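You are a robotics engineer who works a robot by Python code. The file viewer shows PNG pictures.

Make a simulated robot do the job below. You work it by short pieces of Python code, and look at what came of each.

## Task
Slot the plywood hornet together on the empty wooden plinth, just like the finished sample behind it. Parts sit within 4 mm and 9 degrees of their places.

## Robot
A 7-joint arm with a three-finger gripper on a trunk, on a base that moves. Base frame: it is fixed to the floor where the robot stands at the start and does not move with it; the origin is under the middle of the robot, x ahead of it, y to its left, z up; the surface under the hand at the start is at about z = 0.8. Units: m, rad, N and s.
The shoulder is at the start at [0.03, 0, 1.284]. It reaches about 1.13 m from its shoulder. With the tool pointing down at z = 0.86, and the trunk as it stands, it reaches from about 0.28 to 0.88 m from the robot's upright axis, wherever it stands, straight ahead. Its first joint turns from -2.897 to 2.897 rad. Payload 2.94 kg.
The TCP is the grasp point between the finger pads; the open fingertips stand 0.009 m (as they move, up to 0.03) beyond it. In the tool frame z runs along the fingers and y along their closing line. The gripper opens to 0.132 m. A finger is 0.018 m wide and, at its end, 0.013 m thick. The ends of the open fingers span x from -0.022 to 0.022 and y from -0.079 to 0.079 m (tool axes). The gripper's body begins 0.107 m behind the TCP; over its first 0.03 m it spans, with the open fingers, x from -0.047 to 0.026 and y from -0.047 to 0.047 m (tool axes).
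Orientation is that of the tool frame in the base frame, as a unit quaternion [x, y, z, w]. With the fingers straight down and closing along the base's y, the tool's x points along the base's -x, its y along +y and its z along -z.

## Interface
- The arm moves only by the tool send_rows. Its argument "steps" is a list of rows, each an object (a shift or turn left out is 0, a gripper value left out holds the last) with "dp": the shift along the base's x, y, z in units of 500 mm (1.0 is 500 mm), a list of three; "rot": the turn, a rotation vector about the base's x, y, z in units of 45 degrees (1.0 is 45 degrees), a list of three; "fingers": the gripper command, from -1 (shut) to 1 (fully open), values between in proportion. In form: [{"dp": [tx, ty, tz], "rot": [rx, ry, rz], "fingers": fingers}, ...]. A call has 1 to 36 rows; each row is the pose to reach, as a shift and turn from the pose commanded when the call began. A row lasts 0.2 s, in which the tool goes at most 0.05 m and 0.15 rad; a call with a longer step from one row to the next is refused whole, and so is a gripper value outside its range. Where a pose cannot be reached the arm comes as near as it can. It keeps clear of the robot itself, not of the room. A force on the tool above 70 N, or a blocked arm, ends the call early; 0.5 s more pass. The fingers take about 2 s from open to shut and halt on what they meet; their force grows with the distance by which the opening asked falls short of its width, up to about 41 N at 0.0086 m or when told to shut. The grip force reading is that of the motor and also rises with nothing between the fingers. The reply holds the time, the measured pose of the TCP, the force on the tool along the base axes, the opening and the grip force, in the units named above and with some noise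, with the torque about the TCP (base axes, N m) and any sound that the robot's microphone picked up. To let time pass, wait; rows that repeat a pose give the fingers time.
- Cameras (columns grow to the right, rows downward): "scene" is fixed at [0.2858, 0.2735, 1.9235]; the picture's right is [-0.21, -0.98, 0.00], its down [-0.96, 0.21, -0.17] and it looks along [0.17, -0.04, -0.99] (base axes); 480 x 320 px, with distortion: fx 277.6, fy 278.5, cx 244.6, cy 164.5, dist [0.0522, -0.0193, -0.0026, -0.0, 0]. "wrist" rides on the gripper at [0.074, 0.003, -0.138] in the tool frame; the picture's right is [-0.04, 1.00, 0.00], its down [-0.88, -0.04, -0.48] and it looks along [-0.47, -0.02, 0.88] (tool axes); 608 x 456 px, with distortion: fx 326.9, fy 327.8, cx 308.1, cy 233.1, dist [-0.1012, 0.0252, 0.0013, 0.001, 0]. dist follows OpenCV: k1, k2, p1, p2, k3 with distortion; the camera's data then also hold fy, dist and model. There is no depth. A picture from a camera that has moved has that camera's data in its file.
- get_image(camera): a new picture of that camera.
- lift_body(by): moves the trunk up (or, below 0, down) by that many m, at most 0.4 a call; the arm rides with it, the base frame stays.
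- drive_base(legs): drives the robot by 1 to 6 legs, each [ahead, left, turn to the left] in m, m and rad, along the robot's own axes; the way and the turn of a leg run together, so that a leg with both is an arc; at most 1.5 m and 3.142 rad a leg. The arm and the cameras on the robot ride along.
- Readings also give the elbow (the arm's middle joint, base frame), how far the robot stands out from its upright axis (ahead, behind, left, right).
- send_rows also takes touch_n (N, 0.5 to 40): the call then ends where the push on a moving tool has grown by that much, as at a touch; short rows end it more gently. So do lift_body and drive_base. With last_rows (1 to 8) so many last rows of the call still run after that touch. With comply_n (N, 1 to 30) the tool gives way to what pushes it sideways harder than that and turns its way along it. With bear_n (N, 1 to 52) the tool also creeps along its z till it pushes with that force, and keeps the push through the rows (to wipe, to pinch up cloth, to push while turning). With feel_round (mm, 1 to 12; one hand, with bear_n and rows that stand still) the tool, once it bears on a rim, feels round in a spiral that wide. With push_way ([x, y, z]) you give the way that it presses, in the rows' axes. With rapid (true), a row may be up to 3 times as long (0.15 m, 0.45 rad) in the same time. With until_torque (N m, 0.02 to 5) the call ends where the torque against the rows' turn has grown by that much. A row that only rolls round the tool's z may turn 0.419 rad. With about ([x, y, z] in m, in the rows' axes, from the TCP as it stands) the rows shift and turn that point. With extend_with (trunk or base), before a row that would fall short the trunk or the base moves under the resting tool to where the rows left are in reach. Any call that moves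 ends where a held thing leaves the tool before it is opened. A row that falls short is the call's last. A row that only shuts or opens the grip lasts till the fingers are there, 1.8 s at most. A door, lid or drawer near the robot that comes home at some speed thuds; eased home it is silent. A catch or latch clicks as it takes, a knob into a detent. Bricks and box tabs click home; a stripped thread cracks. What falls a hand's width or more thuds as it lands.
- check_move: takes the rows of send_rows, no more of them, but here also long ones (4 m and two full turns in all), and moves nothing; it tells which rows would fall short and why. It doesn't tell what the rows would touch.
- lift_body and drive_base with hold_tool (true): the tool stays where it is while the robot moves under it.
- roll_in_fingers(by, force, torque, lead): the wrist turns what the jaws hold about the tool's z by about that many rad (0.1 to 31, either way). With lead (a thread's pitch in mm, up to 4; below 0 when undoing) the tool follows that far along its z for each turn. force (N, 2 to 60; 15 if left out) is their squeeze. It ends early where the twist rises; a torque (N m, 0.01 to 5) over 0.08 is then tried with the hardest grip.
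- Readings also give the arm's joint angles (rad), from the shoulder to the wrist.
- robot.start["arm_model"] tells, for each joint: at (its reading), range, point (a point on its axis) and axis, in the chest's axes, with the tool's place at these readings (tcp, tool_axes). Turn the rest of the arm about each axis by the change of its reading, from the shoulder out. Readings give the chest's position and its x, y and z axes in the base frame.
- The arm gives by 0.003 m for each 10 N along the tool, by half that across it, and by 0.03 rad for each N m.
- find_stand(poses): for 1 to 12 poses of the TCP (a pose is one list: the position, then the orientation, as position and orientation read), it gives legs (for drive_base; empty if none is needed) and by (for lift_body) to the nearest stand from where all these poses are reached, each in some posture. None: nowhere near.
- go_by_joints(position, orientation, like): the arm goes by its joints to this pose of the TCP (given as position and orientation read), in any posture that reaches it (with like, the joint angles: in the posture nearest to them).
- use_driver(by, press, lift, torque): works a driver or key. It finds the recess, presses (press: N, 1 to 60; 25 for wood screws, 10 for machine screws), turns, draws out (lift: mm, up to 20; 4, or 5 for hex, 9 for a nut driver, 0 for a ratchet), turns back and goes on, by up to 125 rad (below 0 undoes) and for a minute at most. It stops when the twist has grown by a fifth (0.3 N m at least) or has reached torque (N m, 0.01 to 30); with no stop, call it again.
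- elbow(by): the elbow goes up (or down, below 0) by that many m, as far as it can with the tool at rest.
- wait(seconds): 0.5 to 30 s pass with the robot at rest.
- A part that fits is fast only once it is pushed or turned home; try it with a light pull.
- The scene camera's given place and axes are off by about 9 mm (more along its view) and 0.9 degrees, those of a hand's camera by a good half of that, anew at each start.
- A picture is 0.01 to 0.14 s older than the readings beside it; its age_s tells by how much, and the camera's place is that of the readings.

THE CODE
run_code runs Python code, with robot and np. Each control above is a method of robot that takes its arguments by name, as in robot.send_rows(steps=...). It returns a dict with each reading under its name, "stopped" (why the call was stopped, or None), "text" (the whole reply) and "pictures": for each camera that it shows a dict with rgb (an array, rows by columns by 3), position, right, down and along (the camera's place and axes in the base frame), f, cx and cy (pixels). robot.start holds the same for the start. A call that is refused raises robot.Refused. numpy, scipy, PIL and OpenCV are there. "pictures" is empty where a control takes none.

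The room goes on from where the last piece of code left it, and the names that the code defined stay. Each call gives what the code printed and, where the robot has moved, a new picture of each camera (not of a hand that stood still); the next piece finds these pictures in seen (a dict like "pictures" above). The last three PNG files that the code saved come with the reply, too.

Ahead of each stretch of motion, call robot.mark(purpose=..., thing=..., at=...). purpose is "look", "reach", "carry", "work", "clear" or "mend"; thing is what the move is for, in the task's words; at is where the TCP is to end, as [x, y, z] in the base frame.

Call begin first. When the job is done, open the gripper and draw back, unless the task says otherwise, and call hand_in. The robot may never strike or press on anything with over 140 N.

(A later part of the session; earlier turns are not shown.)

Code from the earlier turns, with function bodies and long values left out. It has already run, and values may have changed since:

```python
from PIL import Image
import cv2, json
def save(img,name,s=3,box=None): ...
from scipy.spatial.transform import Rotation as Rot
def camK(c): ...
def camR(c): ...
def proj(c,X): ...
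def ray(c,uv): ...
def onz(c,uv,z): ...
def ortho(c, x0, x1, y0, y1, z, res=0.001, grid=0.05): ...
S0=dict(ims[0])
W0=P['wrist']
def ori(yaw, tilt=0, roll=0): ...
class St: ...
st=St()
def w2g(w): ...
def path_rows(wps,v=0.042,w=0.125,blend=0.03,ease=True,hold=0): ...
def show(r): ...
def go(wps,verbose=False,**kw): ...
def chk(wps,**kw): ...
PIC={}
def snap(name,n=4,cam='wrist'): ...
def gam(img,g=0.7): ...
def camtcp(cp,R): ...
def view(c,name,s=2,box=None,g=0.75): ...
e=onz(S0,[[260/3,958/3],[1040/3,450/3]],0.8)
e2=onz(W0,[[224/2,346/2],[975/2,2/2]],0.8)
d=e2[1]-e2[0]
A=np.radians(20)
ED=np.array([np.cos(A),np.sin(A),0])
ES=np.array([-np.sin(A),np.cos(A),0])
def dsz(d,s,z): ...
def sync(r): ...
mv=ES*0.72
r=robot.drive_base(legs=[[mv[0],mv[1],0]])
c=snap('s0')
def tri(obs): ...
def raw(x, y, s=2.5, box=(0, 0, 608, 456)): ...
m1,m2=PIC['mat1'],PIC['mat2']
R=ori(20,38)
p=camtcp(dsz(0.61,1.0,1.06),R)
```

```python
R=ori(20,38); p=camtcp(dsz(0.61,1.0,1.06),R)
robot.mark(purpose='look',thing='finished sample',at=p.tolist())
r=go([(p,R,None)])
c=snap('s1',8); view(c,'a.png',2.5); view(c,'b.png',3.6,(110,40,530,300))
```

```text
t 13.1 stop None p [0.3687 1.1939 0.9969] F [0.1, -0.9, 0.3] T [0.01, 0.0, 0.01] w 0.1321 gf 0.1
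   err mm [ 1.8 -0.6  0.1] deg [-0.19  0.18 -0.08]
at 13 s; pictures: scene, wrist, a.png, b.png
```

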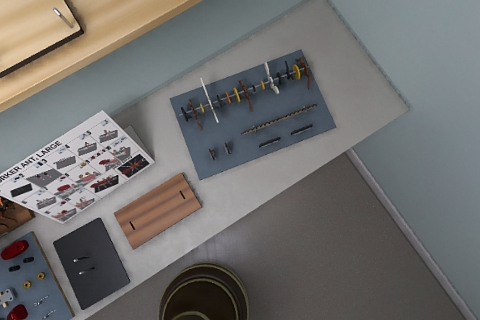

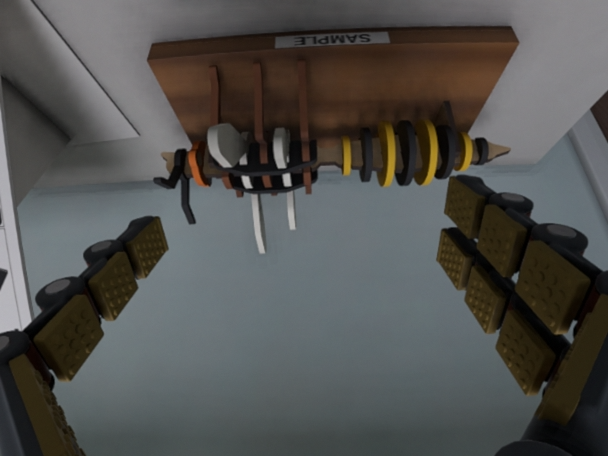

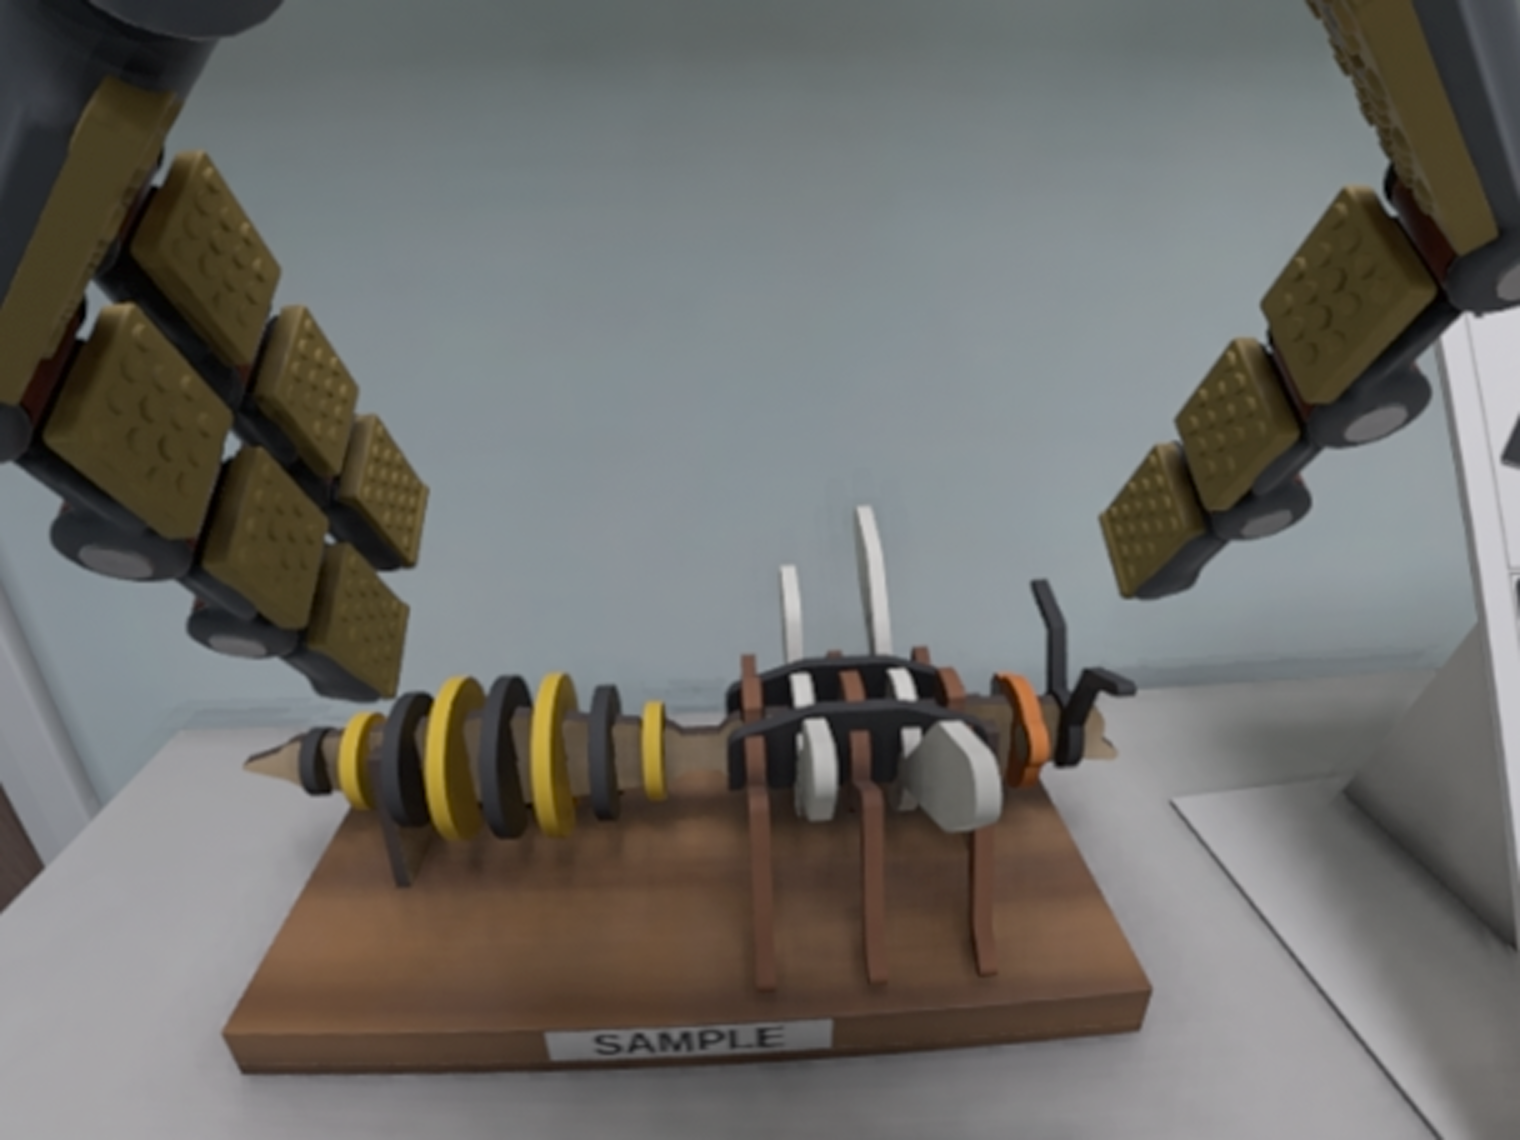

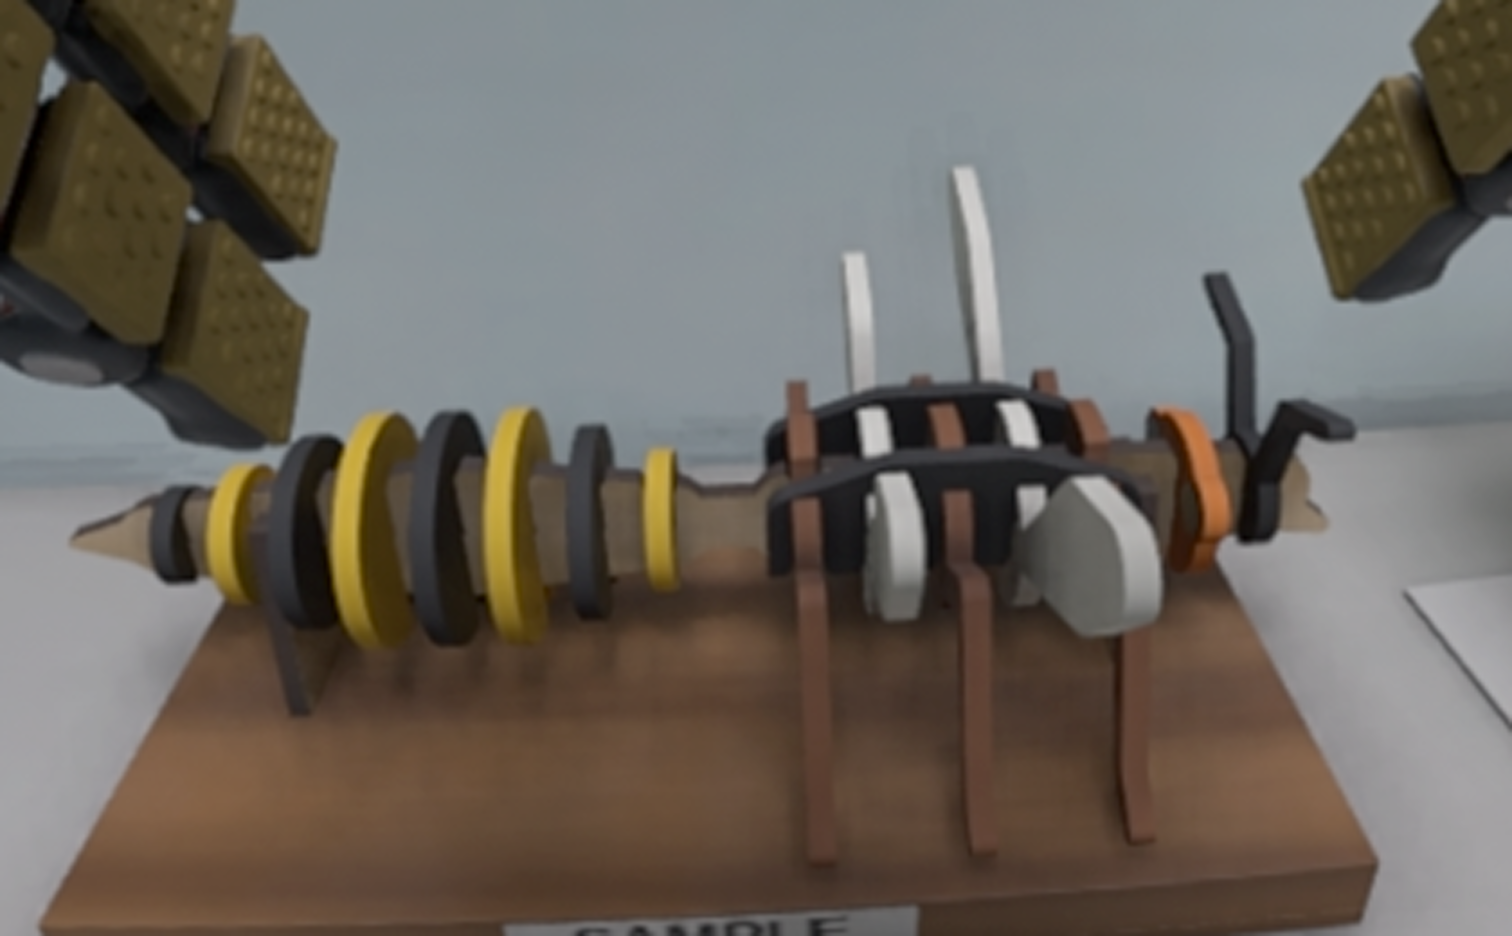

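```python
R=ori(-22,33); p=camtcp(dsz(0.71,1.20,1.085),R); print(p,p@ED,p@ES)
r=chk([(p,R,None)])
robot.mark(purpose='look',thing='finished sample',at=p.tolist())
if 'every row' in r['text']:
    r=go([(p,R,None)],verbose=True)
    c=snap('s2',8); view(c,'a.png',2.5); view(c,'b.png',4,(130,40,510,300))
```

```text
[0.38286361 1.3162797  1.00956675] 0.8099682853779064 1.105951253355393
9 every row is in reach
t: 15.4
position: [0.3856, 1.3174, 1.007]
orientation: [0.183, 0.941, -0.055, 0.279]
ft_force: [0.4, -0.3, 0.2]
ft_torque: [-0.02, 0.03, 0.01]
grip_width: 0.1321
grasp_force: 0.1
joint angles: [-0.997, 1.161, 0.361, 0.398, -0.62, 1.169, 1.611]
elbow: [0.0271, 1.0238, 1.3427]
joints allow a turn about the tool's z of: [1.396, -4.538]
trunk travel left (down, up): [-0.347, 0.193]
robot x, y, heading: [-0.2466, 0.6684, -0.011]
stands out: [0.674, 0.295, 0.767, 0.27]
chest position: [-0.238, 0.6776, 1.2825]
chest axes: [[1.0, -0.0073, -0.0046], [0.0072, 0.9999, -0.007], [0.0047, 0.007, 1.0]]
t 15.4 stop None p [0.3856 1.3174 1.007 ] F [0.4, -0.3, 0.2] T [-0.02, 0.03, 0.01] w 0.1321 gf 0.1
   err mm [ 2.7  1.1 -2.6] deg [-0.09 -0.01 -0.03]
at 15 s; pictures: scene, wrist, a.png, b.png
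```

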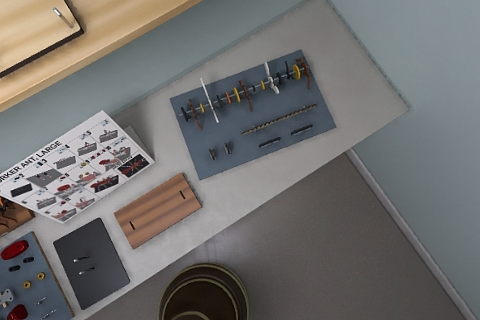

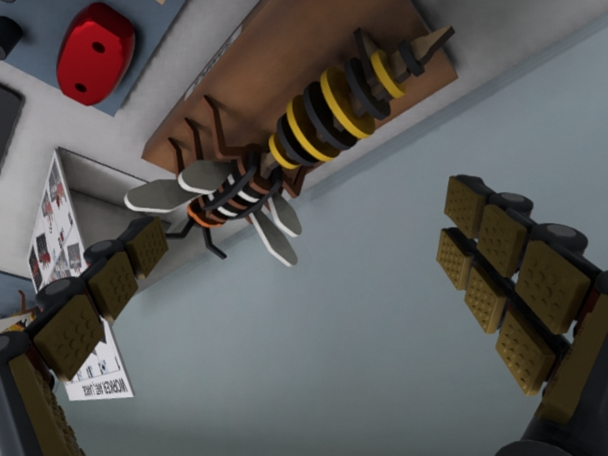

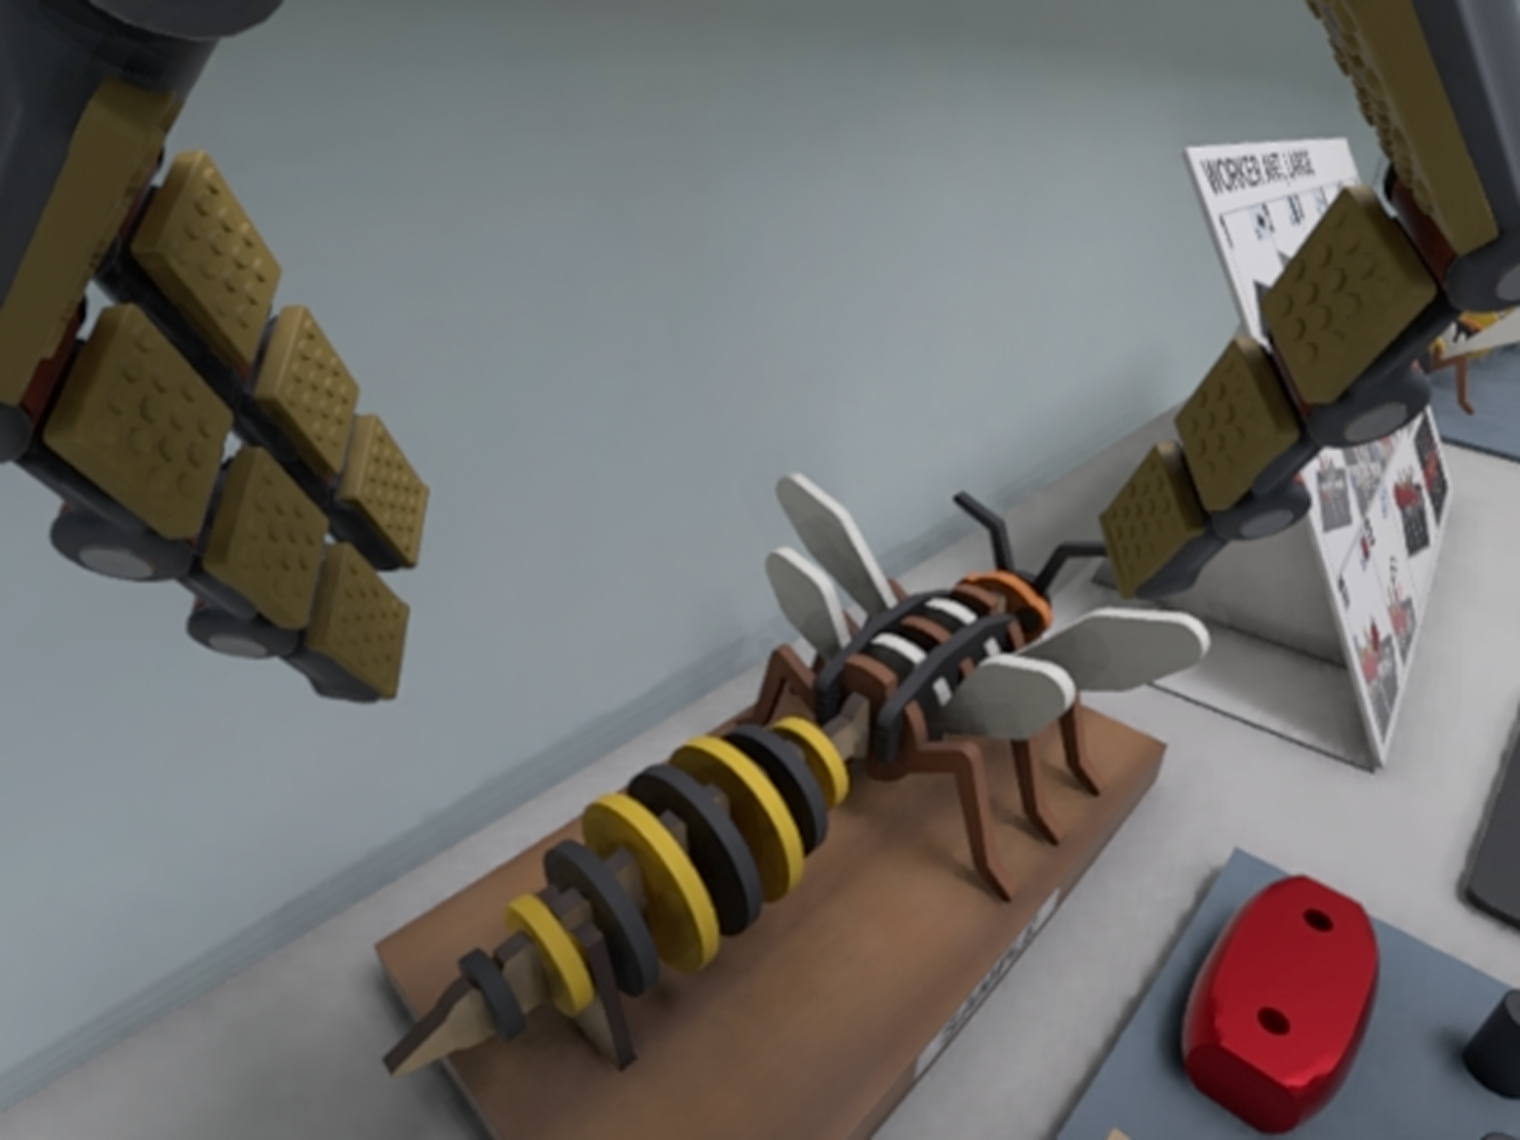

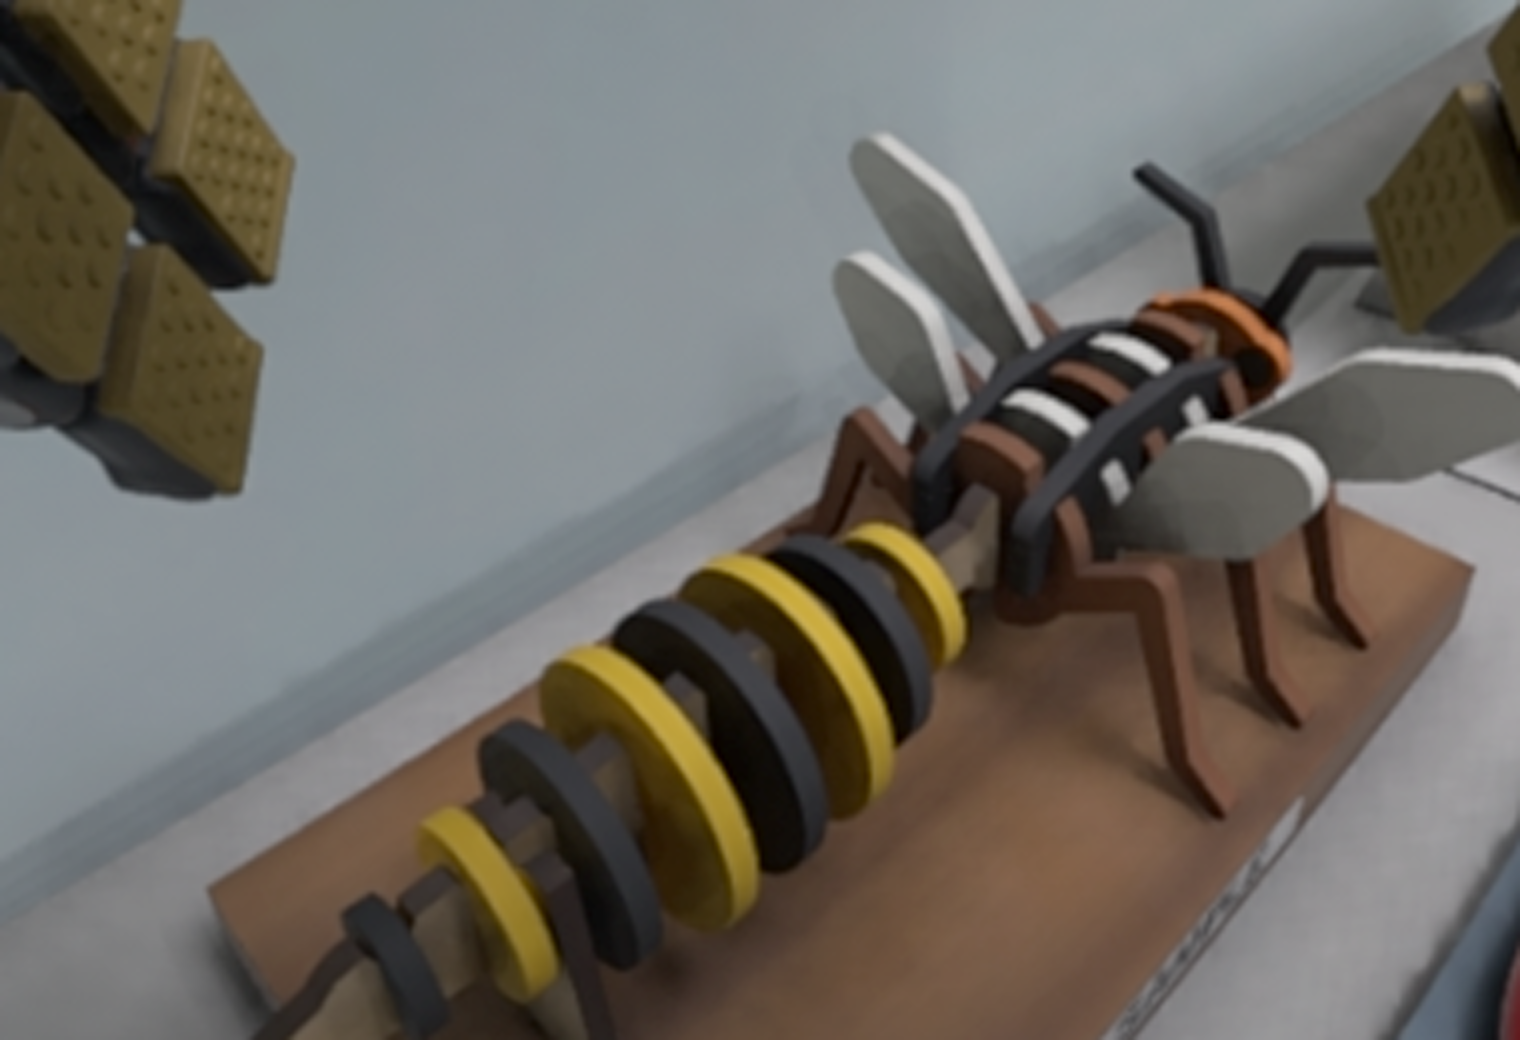

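```python
s1,s2=PIC['s1'],PIC['s2']
B=np.array([ED,ES,[0,0,1]]).T
pairs={'FRtop':((1150,990),(1165,746)),'tail':((245,766),(390,1068)),'hind':((765,990),(1010,897)),'mid':((877,983),(1058,841)),'front':((987,974),(1097,792)),'ant':((1040,581),(960,496)),'post':((401,886),(628,1064)),'wing':((865,507),(793,476)),'wing2':((788,566),(780,550))}
for k,(a,b) in pairs.items():
    X,e=tri([(s1,raw(*a)),(s2,raw(*b))]); print(k,np.round(X@B,4),e)
view(s1,'a.png',7,(305,80,520,210),0.6); view(s1,'b.png',7,(140,50,355,230),0.6)
view(m2,'c.png',8,(330,20,500,125),0.6)
```

```text
FRtop [0.7841 0.8657 0.8217] [0.5, 0.5]
tail [0.8651 1.192  0.8672] [0.1, 0.1]
hind [0.7929 0.9934 0.8244] [0.5, 0.5]
mid [0.7928 0.9563 0.8249] [0.5, 0.5]
front [0.7938 0.9189 0.8243] [0.5, 0.5]
ant [0.9054 0.8732 0.9144] [0.7, 0.7]
post [0.8461 1.1329 0.8218] [0.7, 0.7]
wing [0.9585 0.9374 0.9292] [0.6, 0.6]
wing2 [0.9312 0.9748 0.9139] [0.4, 0.4]
at 15 s; pictures: a.png, b.png, c.png
```

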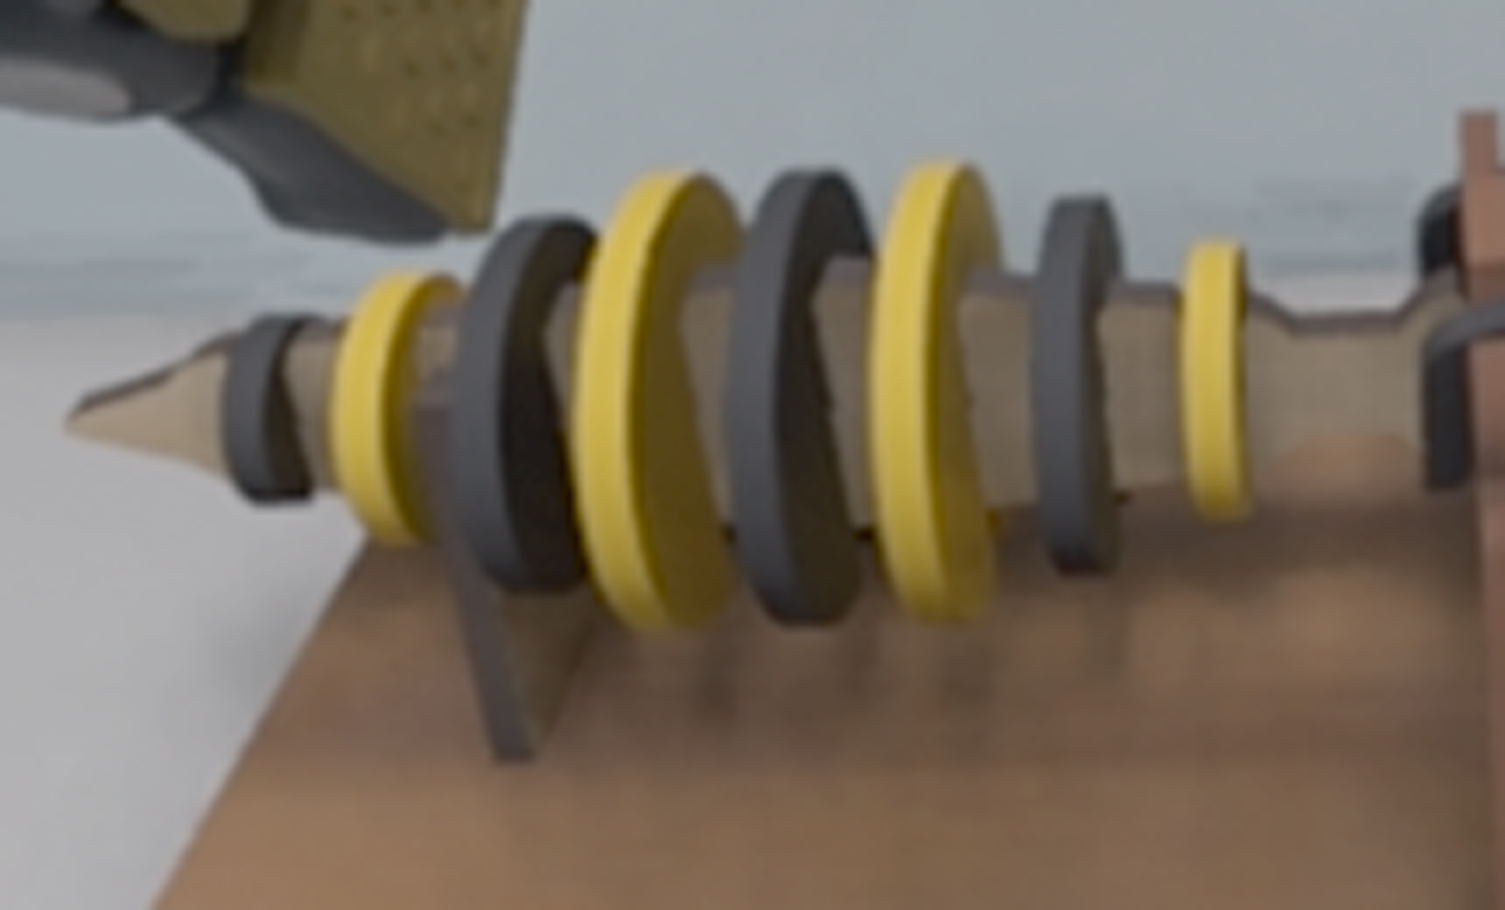

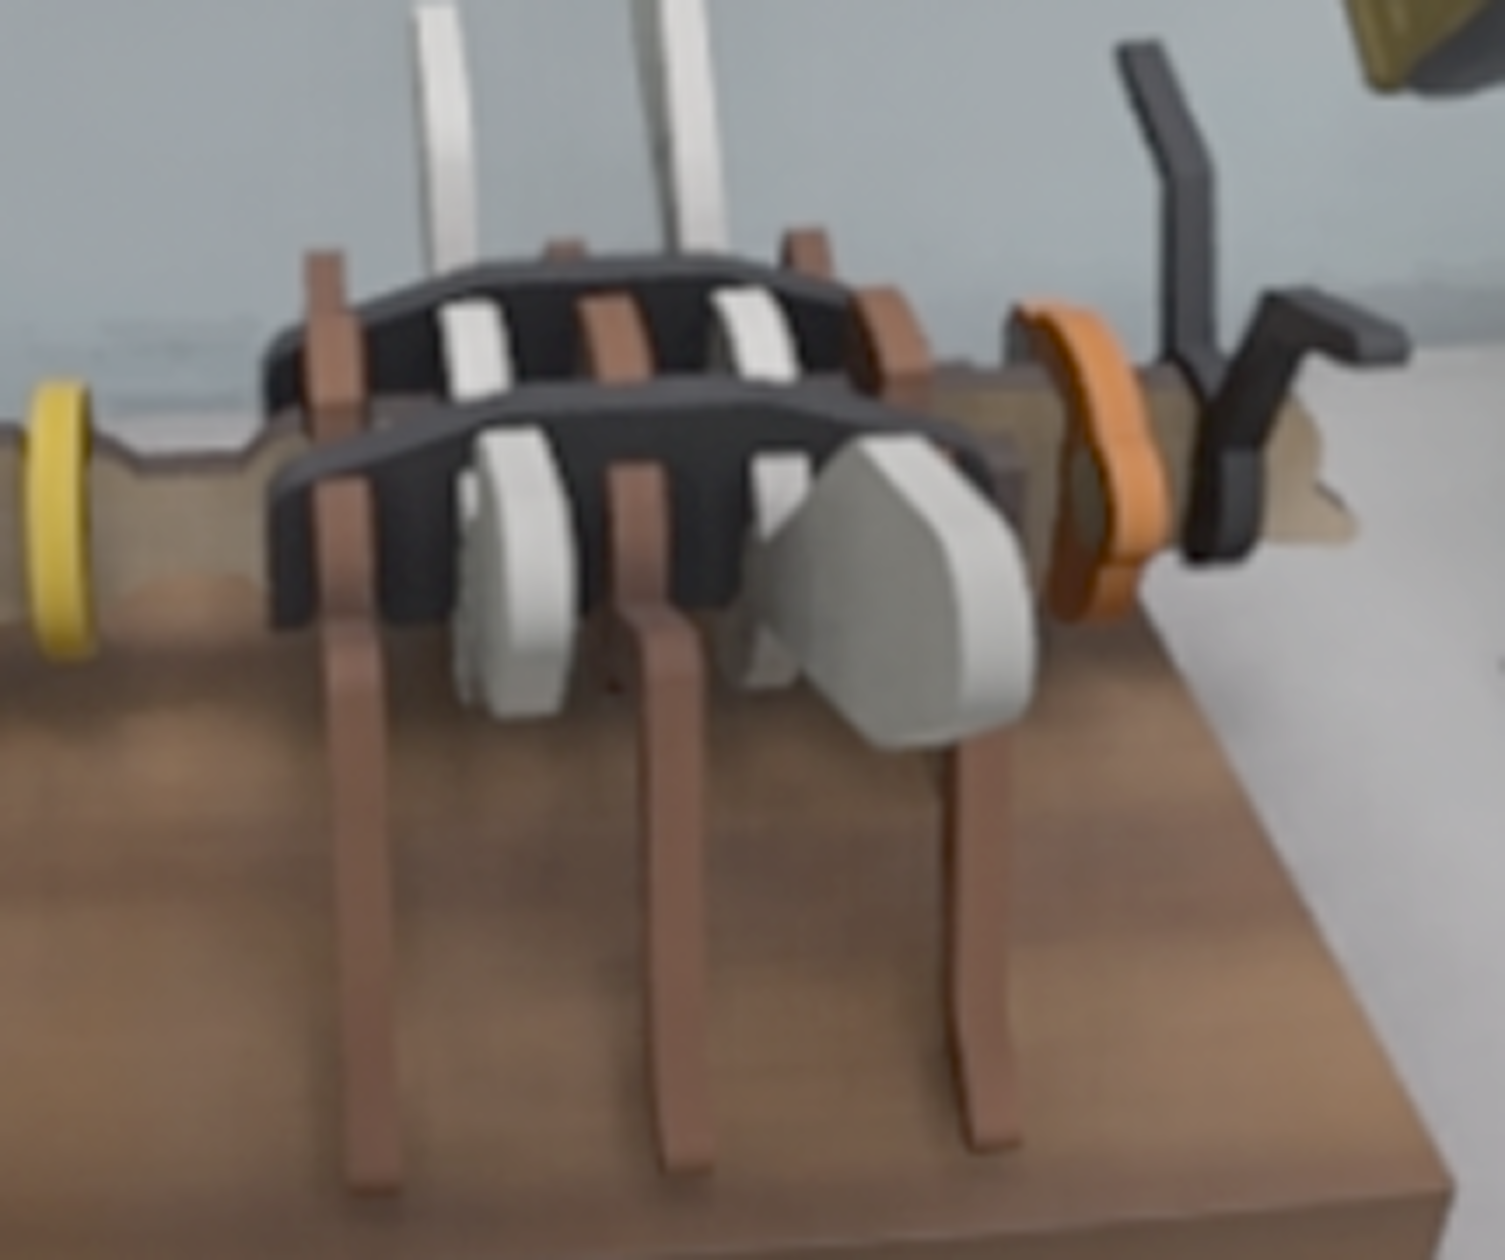

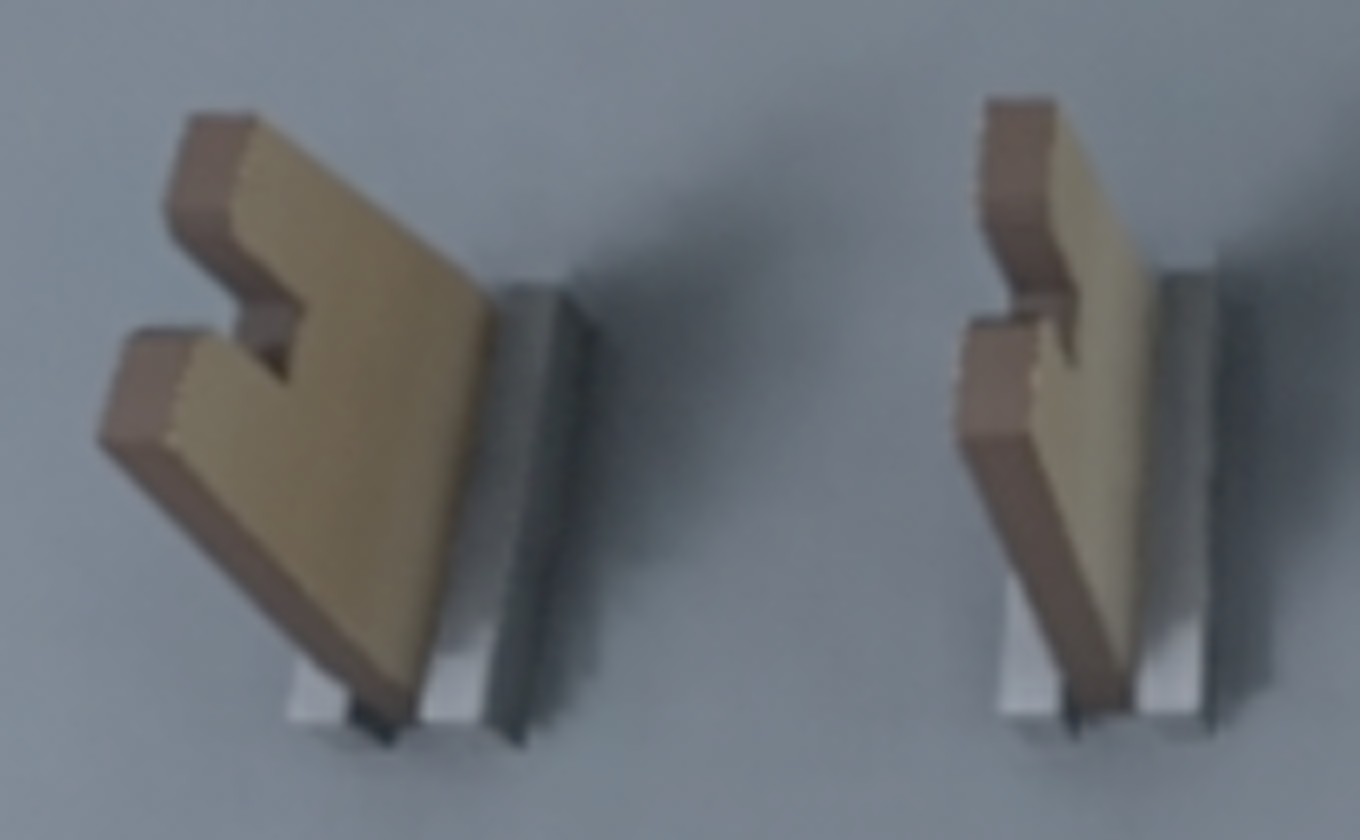

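```python
def plane(c,O,e1,e2,r1,r2,res=0.0002,g=0.65,grid=0.01,label=None):
    a=np.arange(r1[0],r1[1],res); b=np.arange(r2[1],r2[0],-res)
    Bb,Aa=np.meshgrid(b,a,indexing='ij')
    X=np.array(O)+Aa[...,None]*np.array(e1)+Bb[...,None]*np.array(e2)
    uv=proj(c,X).astype(np.float32)
    im=np.ascontiguousarray(gam(cv2.remap(c['rgb'],uv[...,0],uv[...,1],cv2.INTER_CUBIC),g))
    if grid:
        xs=np.arange(np.ceil(r1[0]/grid-1e-6),np.floor(r1[1]/grid)+1)*grid; ys=np.arange(np.ceil(r2[0]/grid-1e-6),np.floor(r2[1]/grid)+1)*grid
        for x in xs:
            i=int(round((x-r1[0])/res)); cv2.putText(im,'%d'%round(x*1000),(i-9,im.shape[0]-4),0,0.36,(0,255,255),1)
            for y in ys:
                j=int(round((r2[1]-y)/res)); cv2.line(im,(i-2,j),(i+2,j),(0,255,255),1); cv2.line(im,(i,j-2),(i,j+2),(0,255,255),1)
        for y in ys:
            j=int(round((r2[1]-y)/res)); cv2.putText(im,'%d'%round(y*1000),(2,j+4),0,0.36,(0,255,255),1)
    if label: cv2.putText(im,label,(30,20),0,0.6,(255,0,0),2)
    return im
def out(ims,name,axis=0):
    Image.fromarray(np.concatenate(ims,axis)).save(name)
EZ=np.array([0,0,1.])
FL=onz(s1,[raw(224,1033)],0.8217)[0]; FR=onz(s1,[raw(1150,990)],0.8217)[0]; BL=onz(s2,[raw(375,946)],0.8217)[0]
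print(FL@B,FR@B,BL@B,np.linalg.norm(FL-FR),np.linalg.norm(FL-BL))
SU=(FR-FL)/np.linalg.norm(FR-FL); SV=np.cross(EZ,SU); SO=(FR+BL)/2; print(SU,SV,SO)
SB=np.array([SU,SV,EZ]).T
for k,(a,b) in pairs.items():
    X,e=tri([(s1,raw(*a)),(s2,raw(*b))]); print(k,np.round((X-SO)@SB*1000,1),e)
out([plane(s1,SO-SV*0.003,SU,EZ,(-0.185,0.185),(-0.005,0.10),0.00024),plane(s2,SO-SV*0.003,SU,EZ,(-0.185,0.185),(-0.005,0.10),0.00024)],'a.png')
```

```text
[0.782769   1.17080169 0.8217    ] [0.78470966 0.8653543  0.8217    ] [0.94430457 1.17468729 0.8217    ] 0.30545355806650254 0.1615822989257216
[ 0.34798347 -0.93750067  0.        ] [ 0.93750067  0.34798347 -0.        ] [0.4635033  1.25418486 0.8217    ]
FRtop [153.8 -81.3  -0. ] [0.5, 0.5]
tail [-172.     1.7   45.5] [0.1, 0.1]
hind [ 26.2 -71.8   2.7] [0.5, 0.5]
mid [ 63.3 -72.1   3.2] [0.5, 0.5]
front [100.7 -71.4   2.6] [0.5, 0.5]
ant [147.   40.   92.7] [0.7, 0.7]
post [-1.13e+02 -1.77e+01  1.00e-01] [0.7, 0.7]
wing [ 83.2  93.4 107.5] [0.6, 0.6]
wing2 [45.6 66.4 92.2] [0.4, 0.4]
at 15 s; pictures: a.png
```

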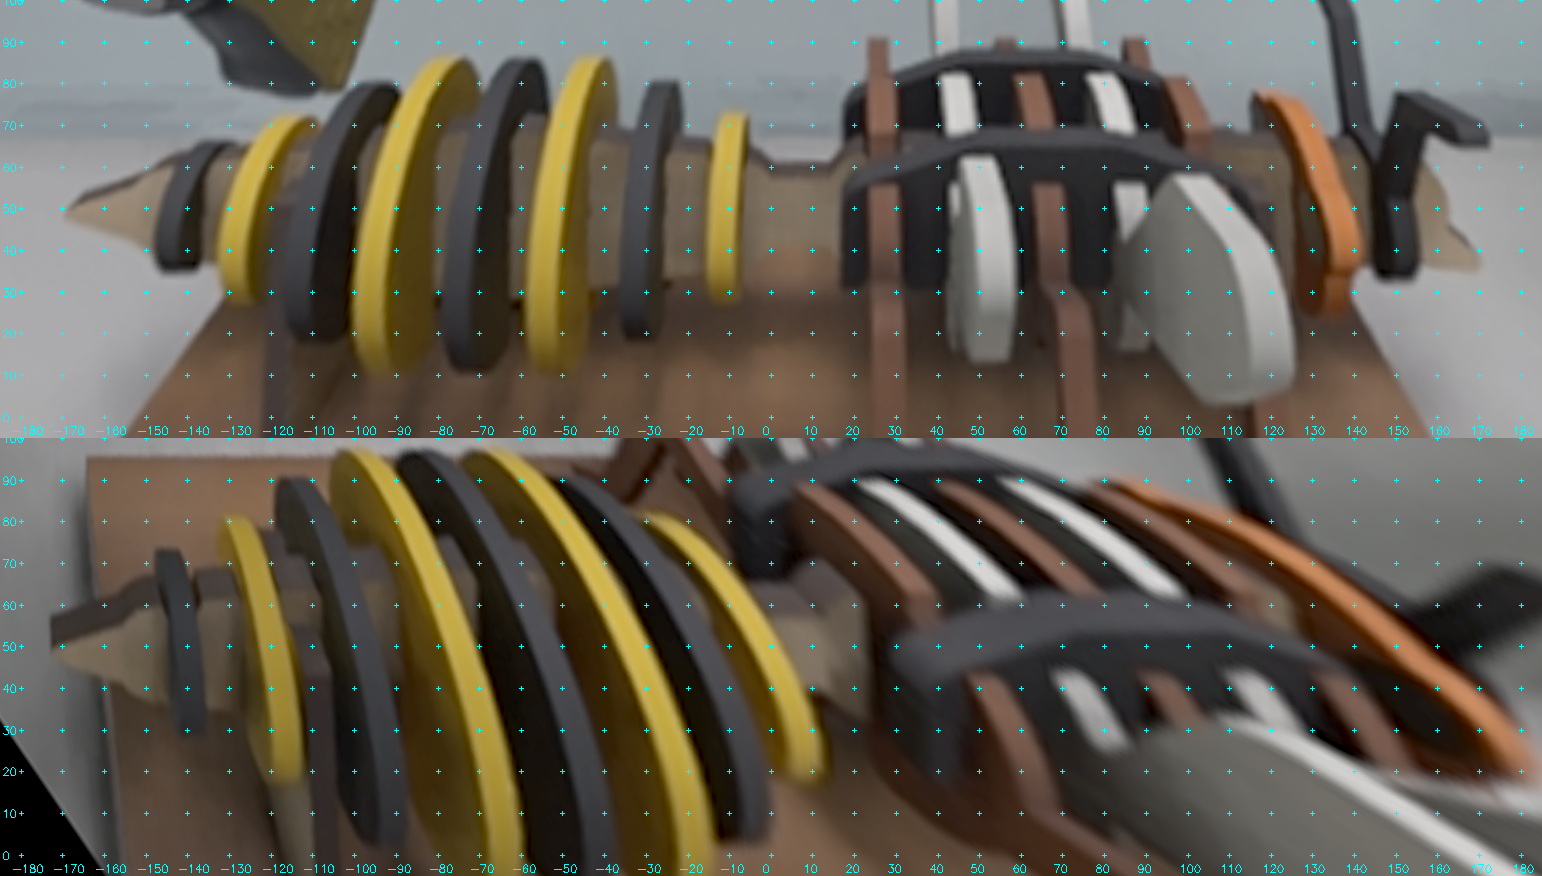

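```python
US=[-139.5,-121,-102.5,-84,-65.5,-47,-28.5,-10,26.3,44.8,63.3,81.8,100.3,128,146.5]
ims=[plane(s2,SO+SU*(US[i]-3)/1000,SV,EZ,(-0.05,0.05),(0.0,0.10),0.0002,label=str(i+1)) for i in [0,1,2,3,4,7]]
out([np.concatenate(ims[:3],1),np.concatenate(ims[3:],1)],'a.png')
ims=[plane(s2,SO+SU*(US[i]-3)/1000,SV,EZ,(-0.11,0.11),(0.0,0.12),0.00028,label=str(i+1)) for i in [8,9,11,13]]
out([np.concatenate(ims[:2],1),np.concatenate(ims[2:],1)],'b.png')
out([plane(s1,SO-SV*0.019,SU,EZ,(0.0,0.13),(0.03,0.095),0.00012),plane(s2,SO-SV*0.019,SU,EZ,(0.0,0.13),(0.03,0.095),0.00012)],'c.png')
```

```text
at 15 s; pictures: a.png, b.png, c.png
```

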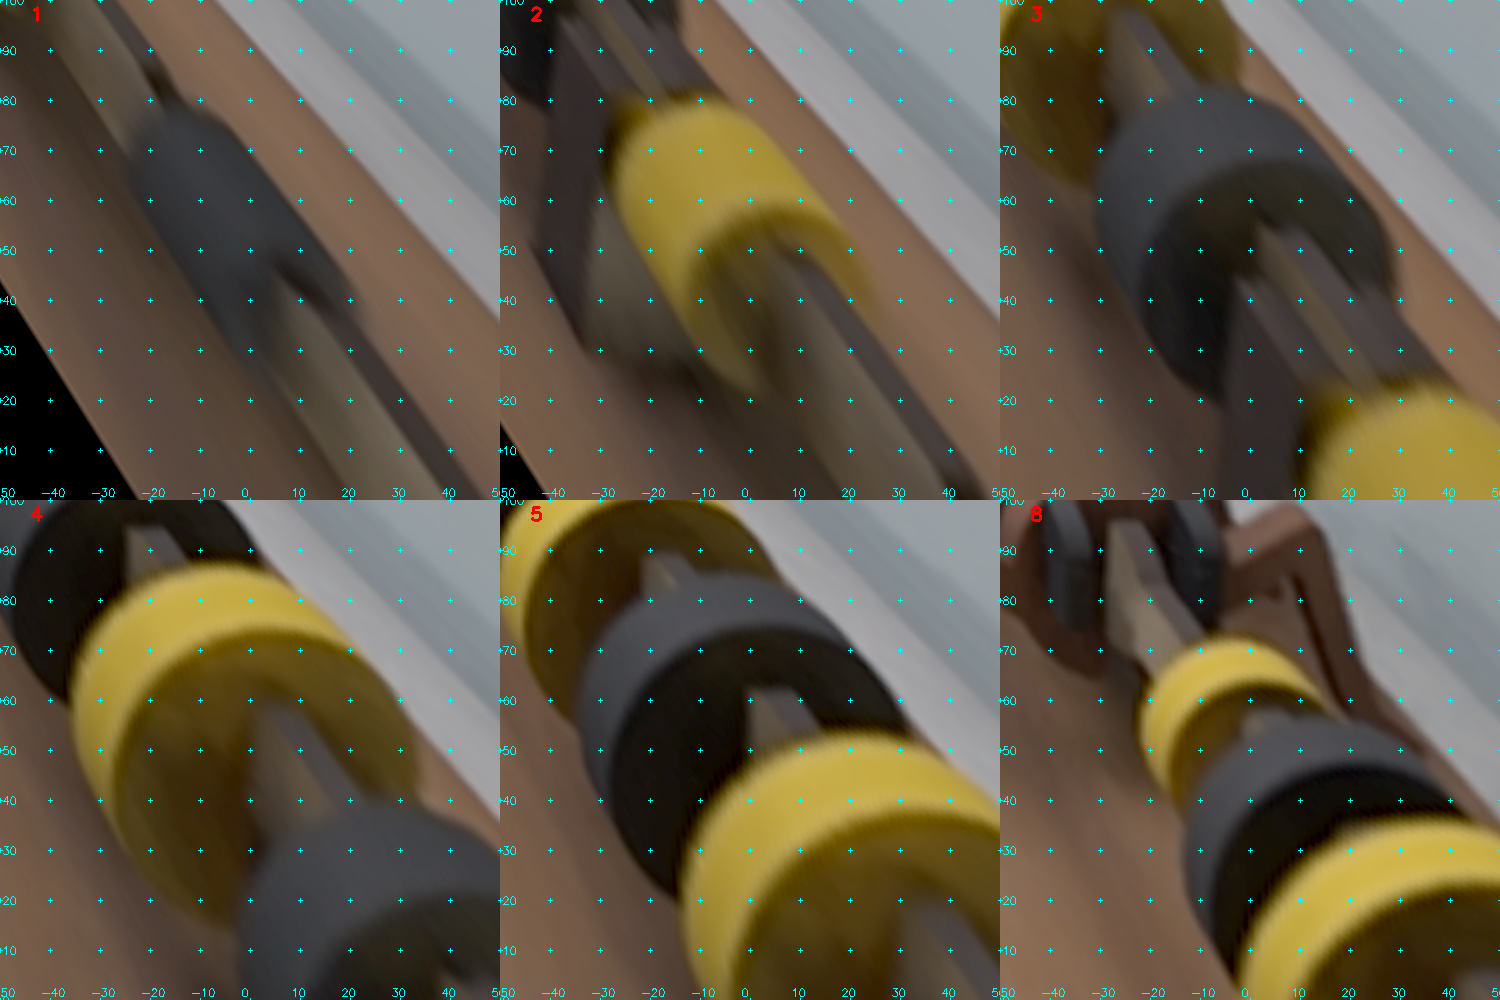

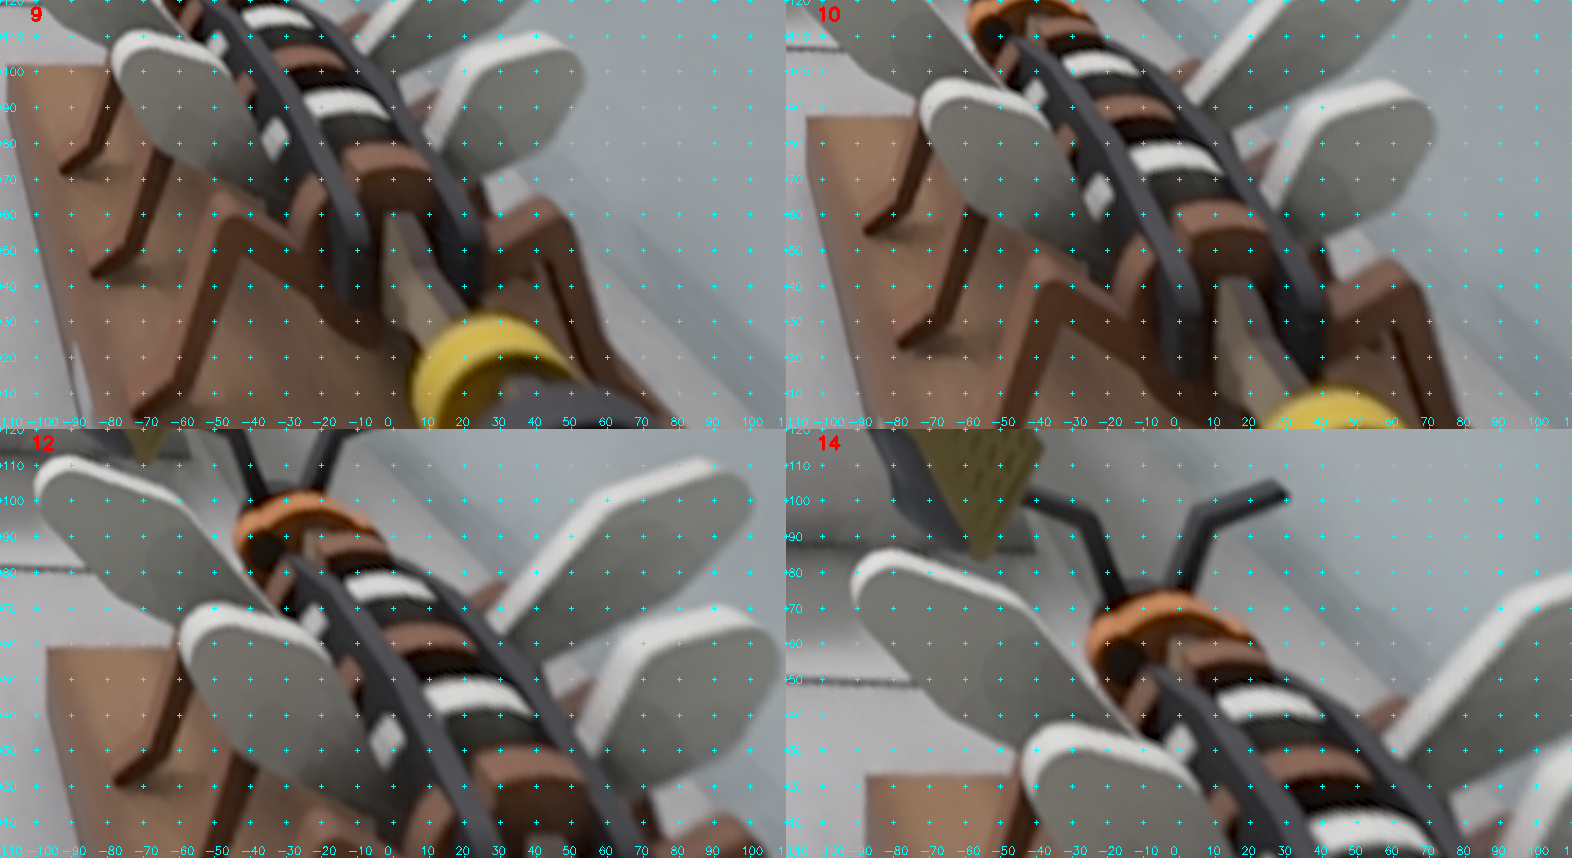

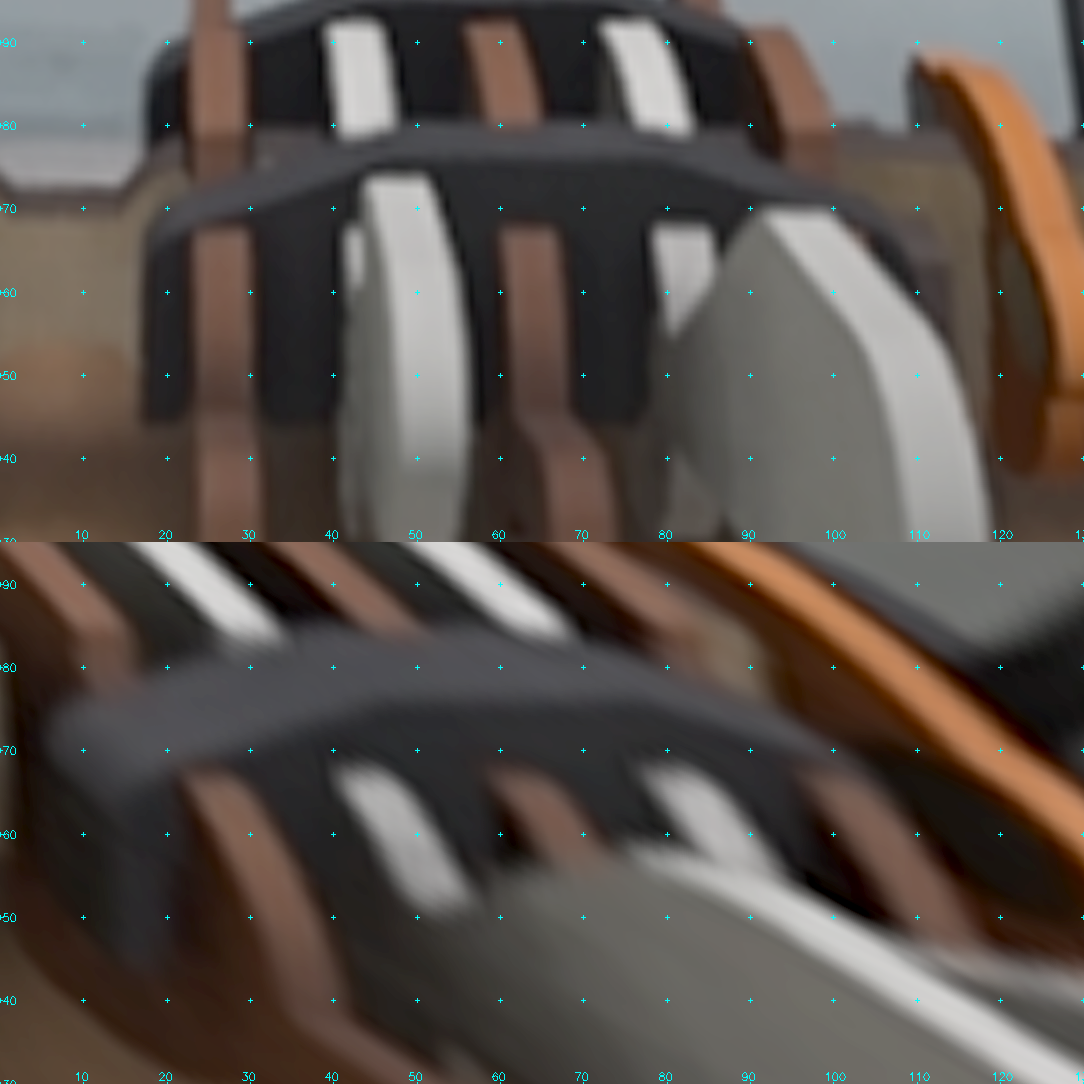

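```python
R=ori(19.5,0); p=dsz(0.515,1.10,0.965)
robot.mark(purpose='look',thing='empty wooden plinth',at=dsz(0.555,0.44,0.965).tolist())
r=go([(dsz(0.66,1.10,1.01),ori(0,16),w2g(0.08)),(p,R,w2g(0.03))],blend=0.07)
x,y,h=r['robot x, y, heading']; mv=dsz(0.04,0.05,0)-np.array([x,y,0]); mv=Rot.from_euler('z',-h).apply(mv); print(mv)
r=robot.drive_base(legs=[[mv[0],mv[1],0]]); print(r['text']); sync(r)
c=snap('p1',8); view(c,'a.png',2.5)
```

```text
t 17.8 stop None p [0.1071 1.2078 0.967 ] F [0.3, -0.6, 0.0] T [-0.03, 0.01, 0.03] w 0.0299 gf 0.0
   err mm [-0.6 -2.   2. ] deg [-0.02  0.11  0.08]
[ 0.27375548 -0.6047599   0.        ]
t: 21.5
position: [0.3736, 0.6095, 0.9666]
orientation: [-0.166, 0.986, -0.002, -0.001]
ft_force: [0.1, 0.8, 0.0]
ft_torque: [-0.04, -0.04, 0.02]
grip_width: 0.0299
grasp_force: 0.1
joint angles: [-1.044, 0.422, 0.827, 1.159, 0.0, 0.73, 0.693]
elbow: [0.2113, 0.3415, 1.519]
trunk travel left (down, up): [-0.347, 0.193]
robot x, y, heading: [0.0175, 0.0643, -0.016]
stands out: [0.409, 0.288, 0.612, 0.27]
chest position: [0.0214, 0.0766, 1.2828]
chest axes: [[0.9999, -0.0157, -0.0028], [0.0157, 0.9999, -0.0058], [0.0029, 0.0057, 1.0]]
at 21 s; pictures: scene, wrist, a.png
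```

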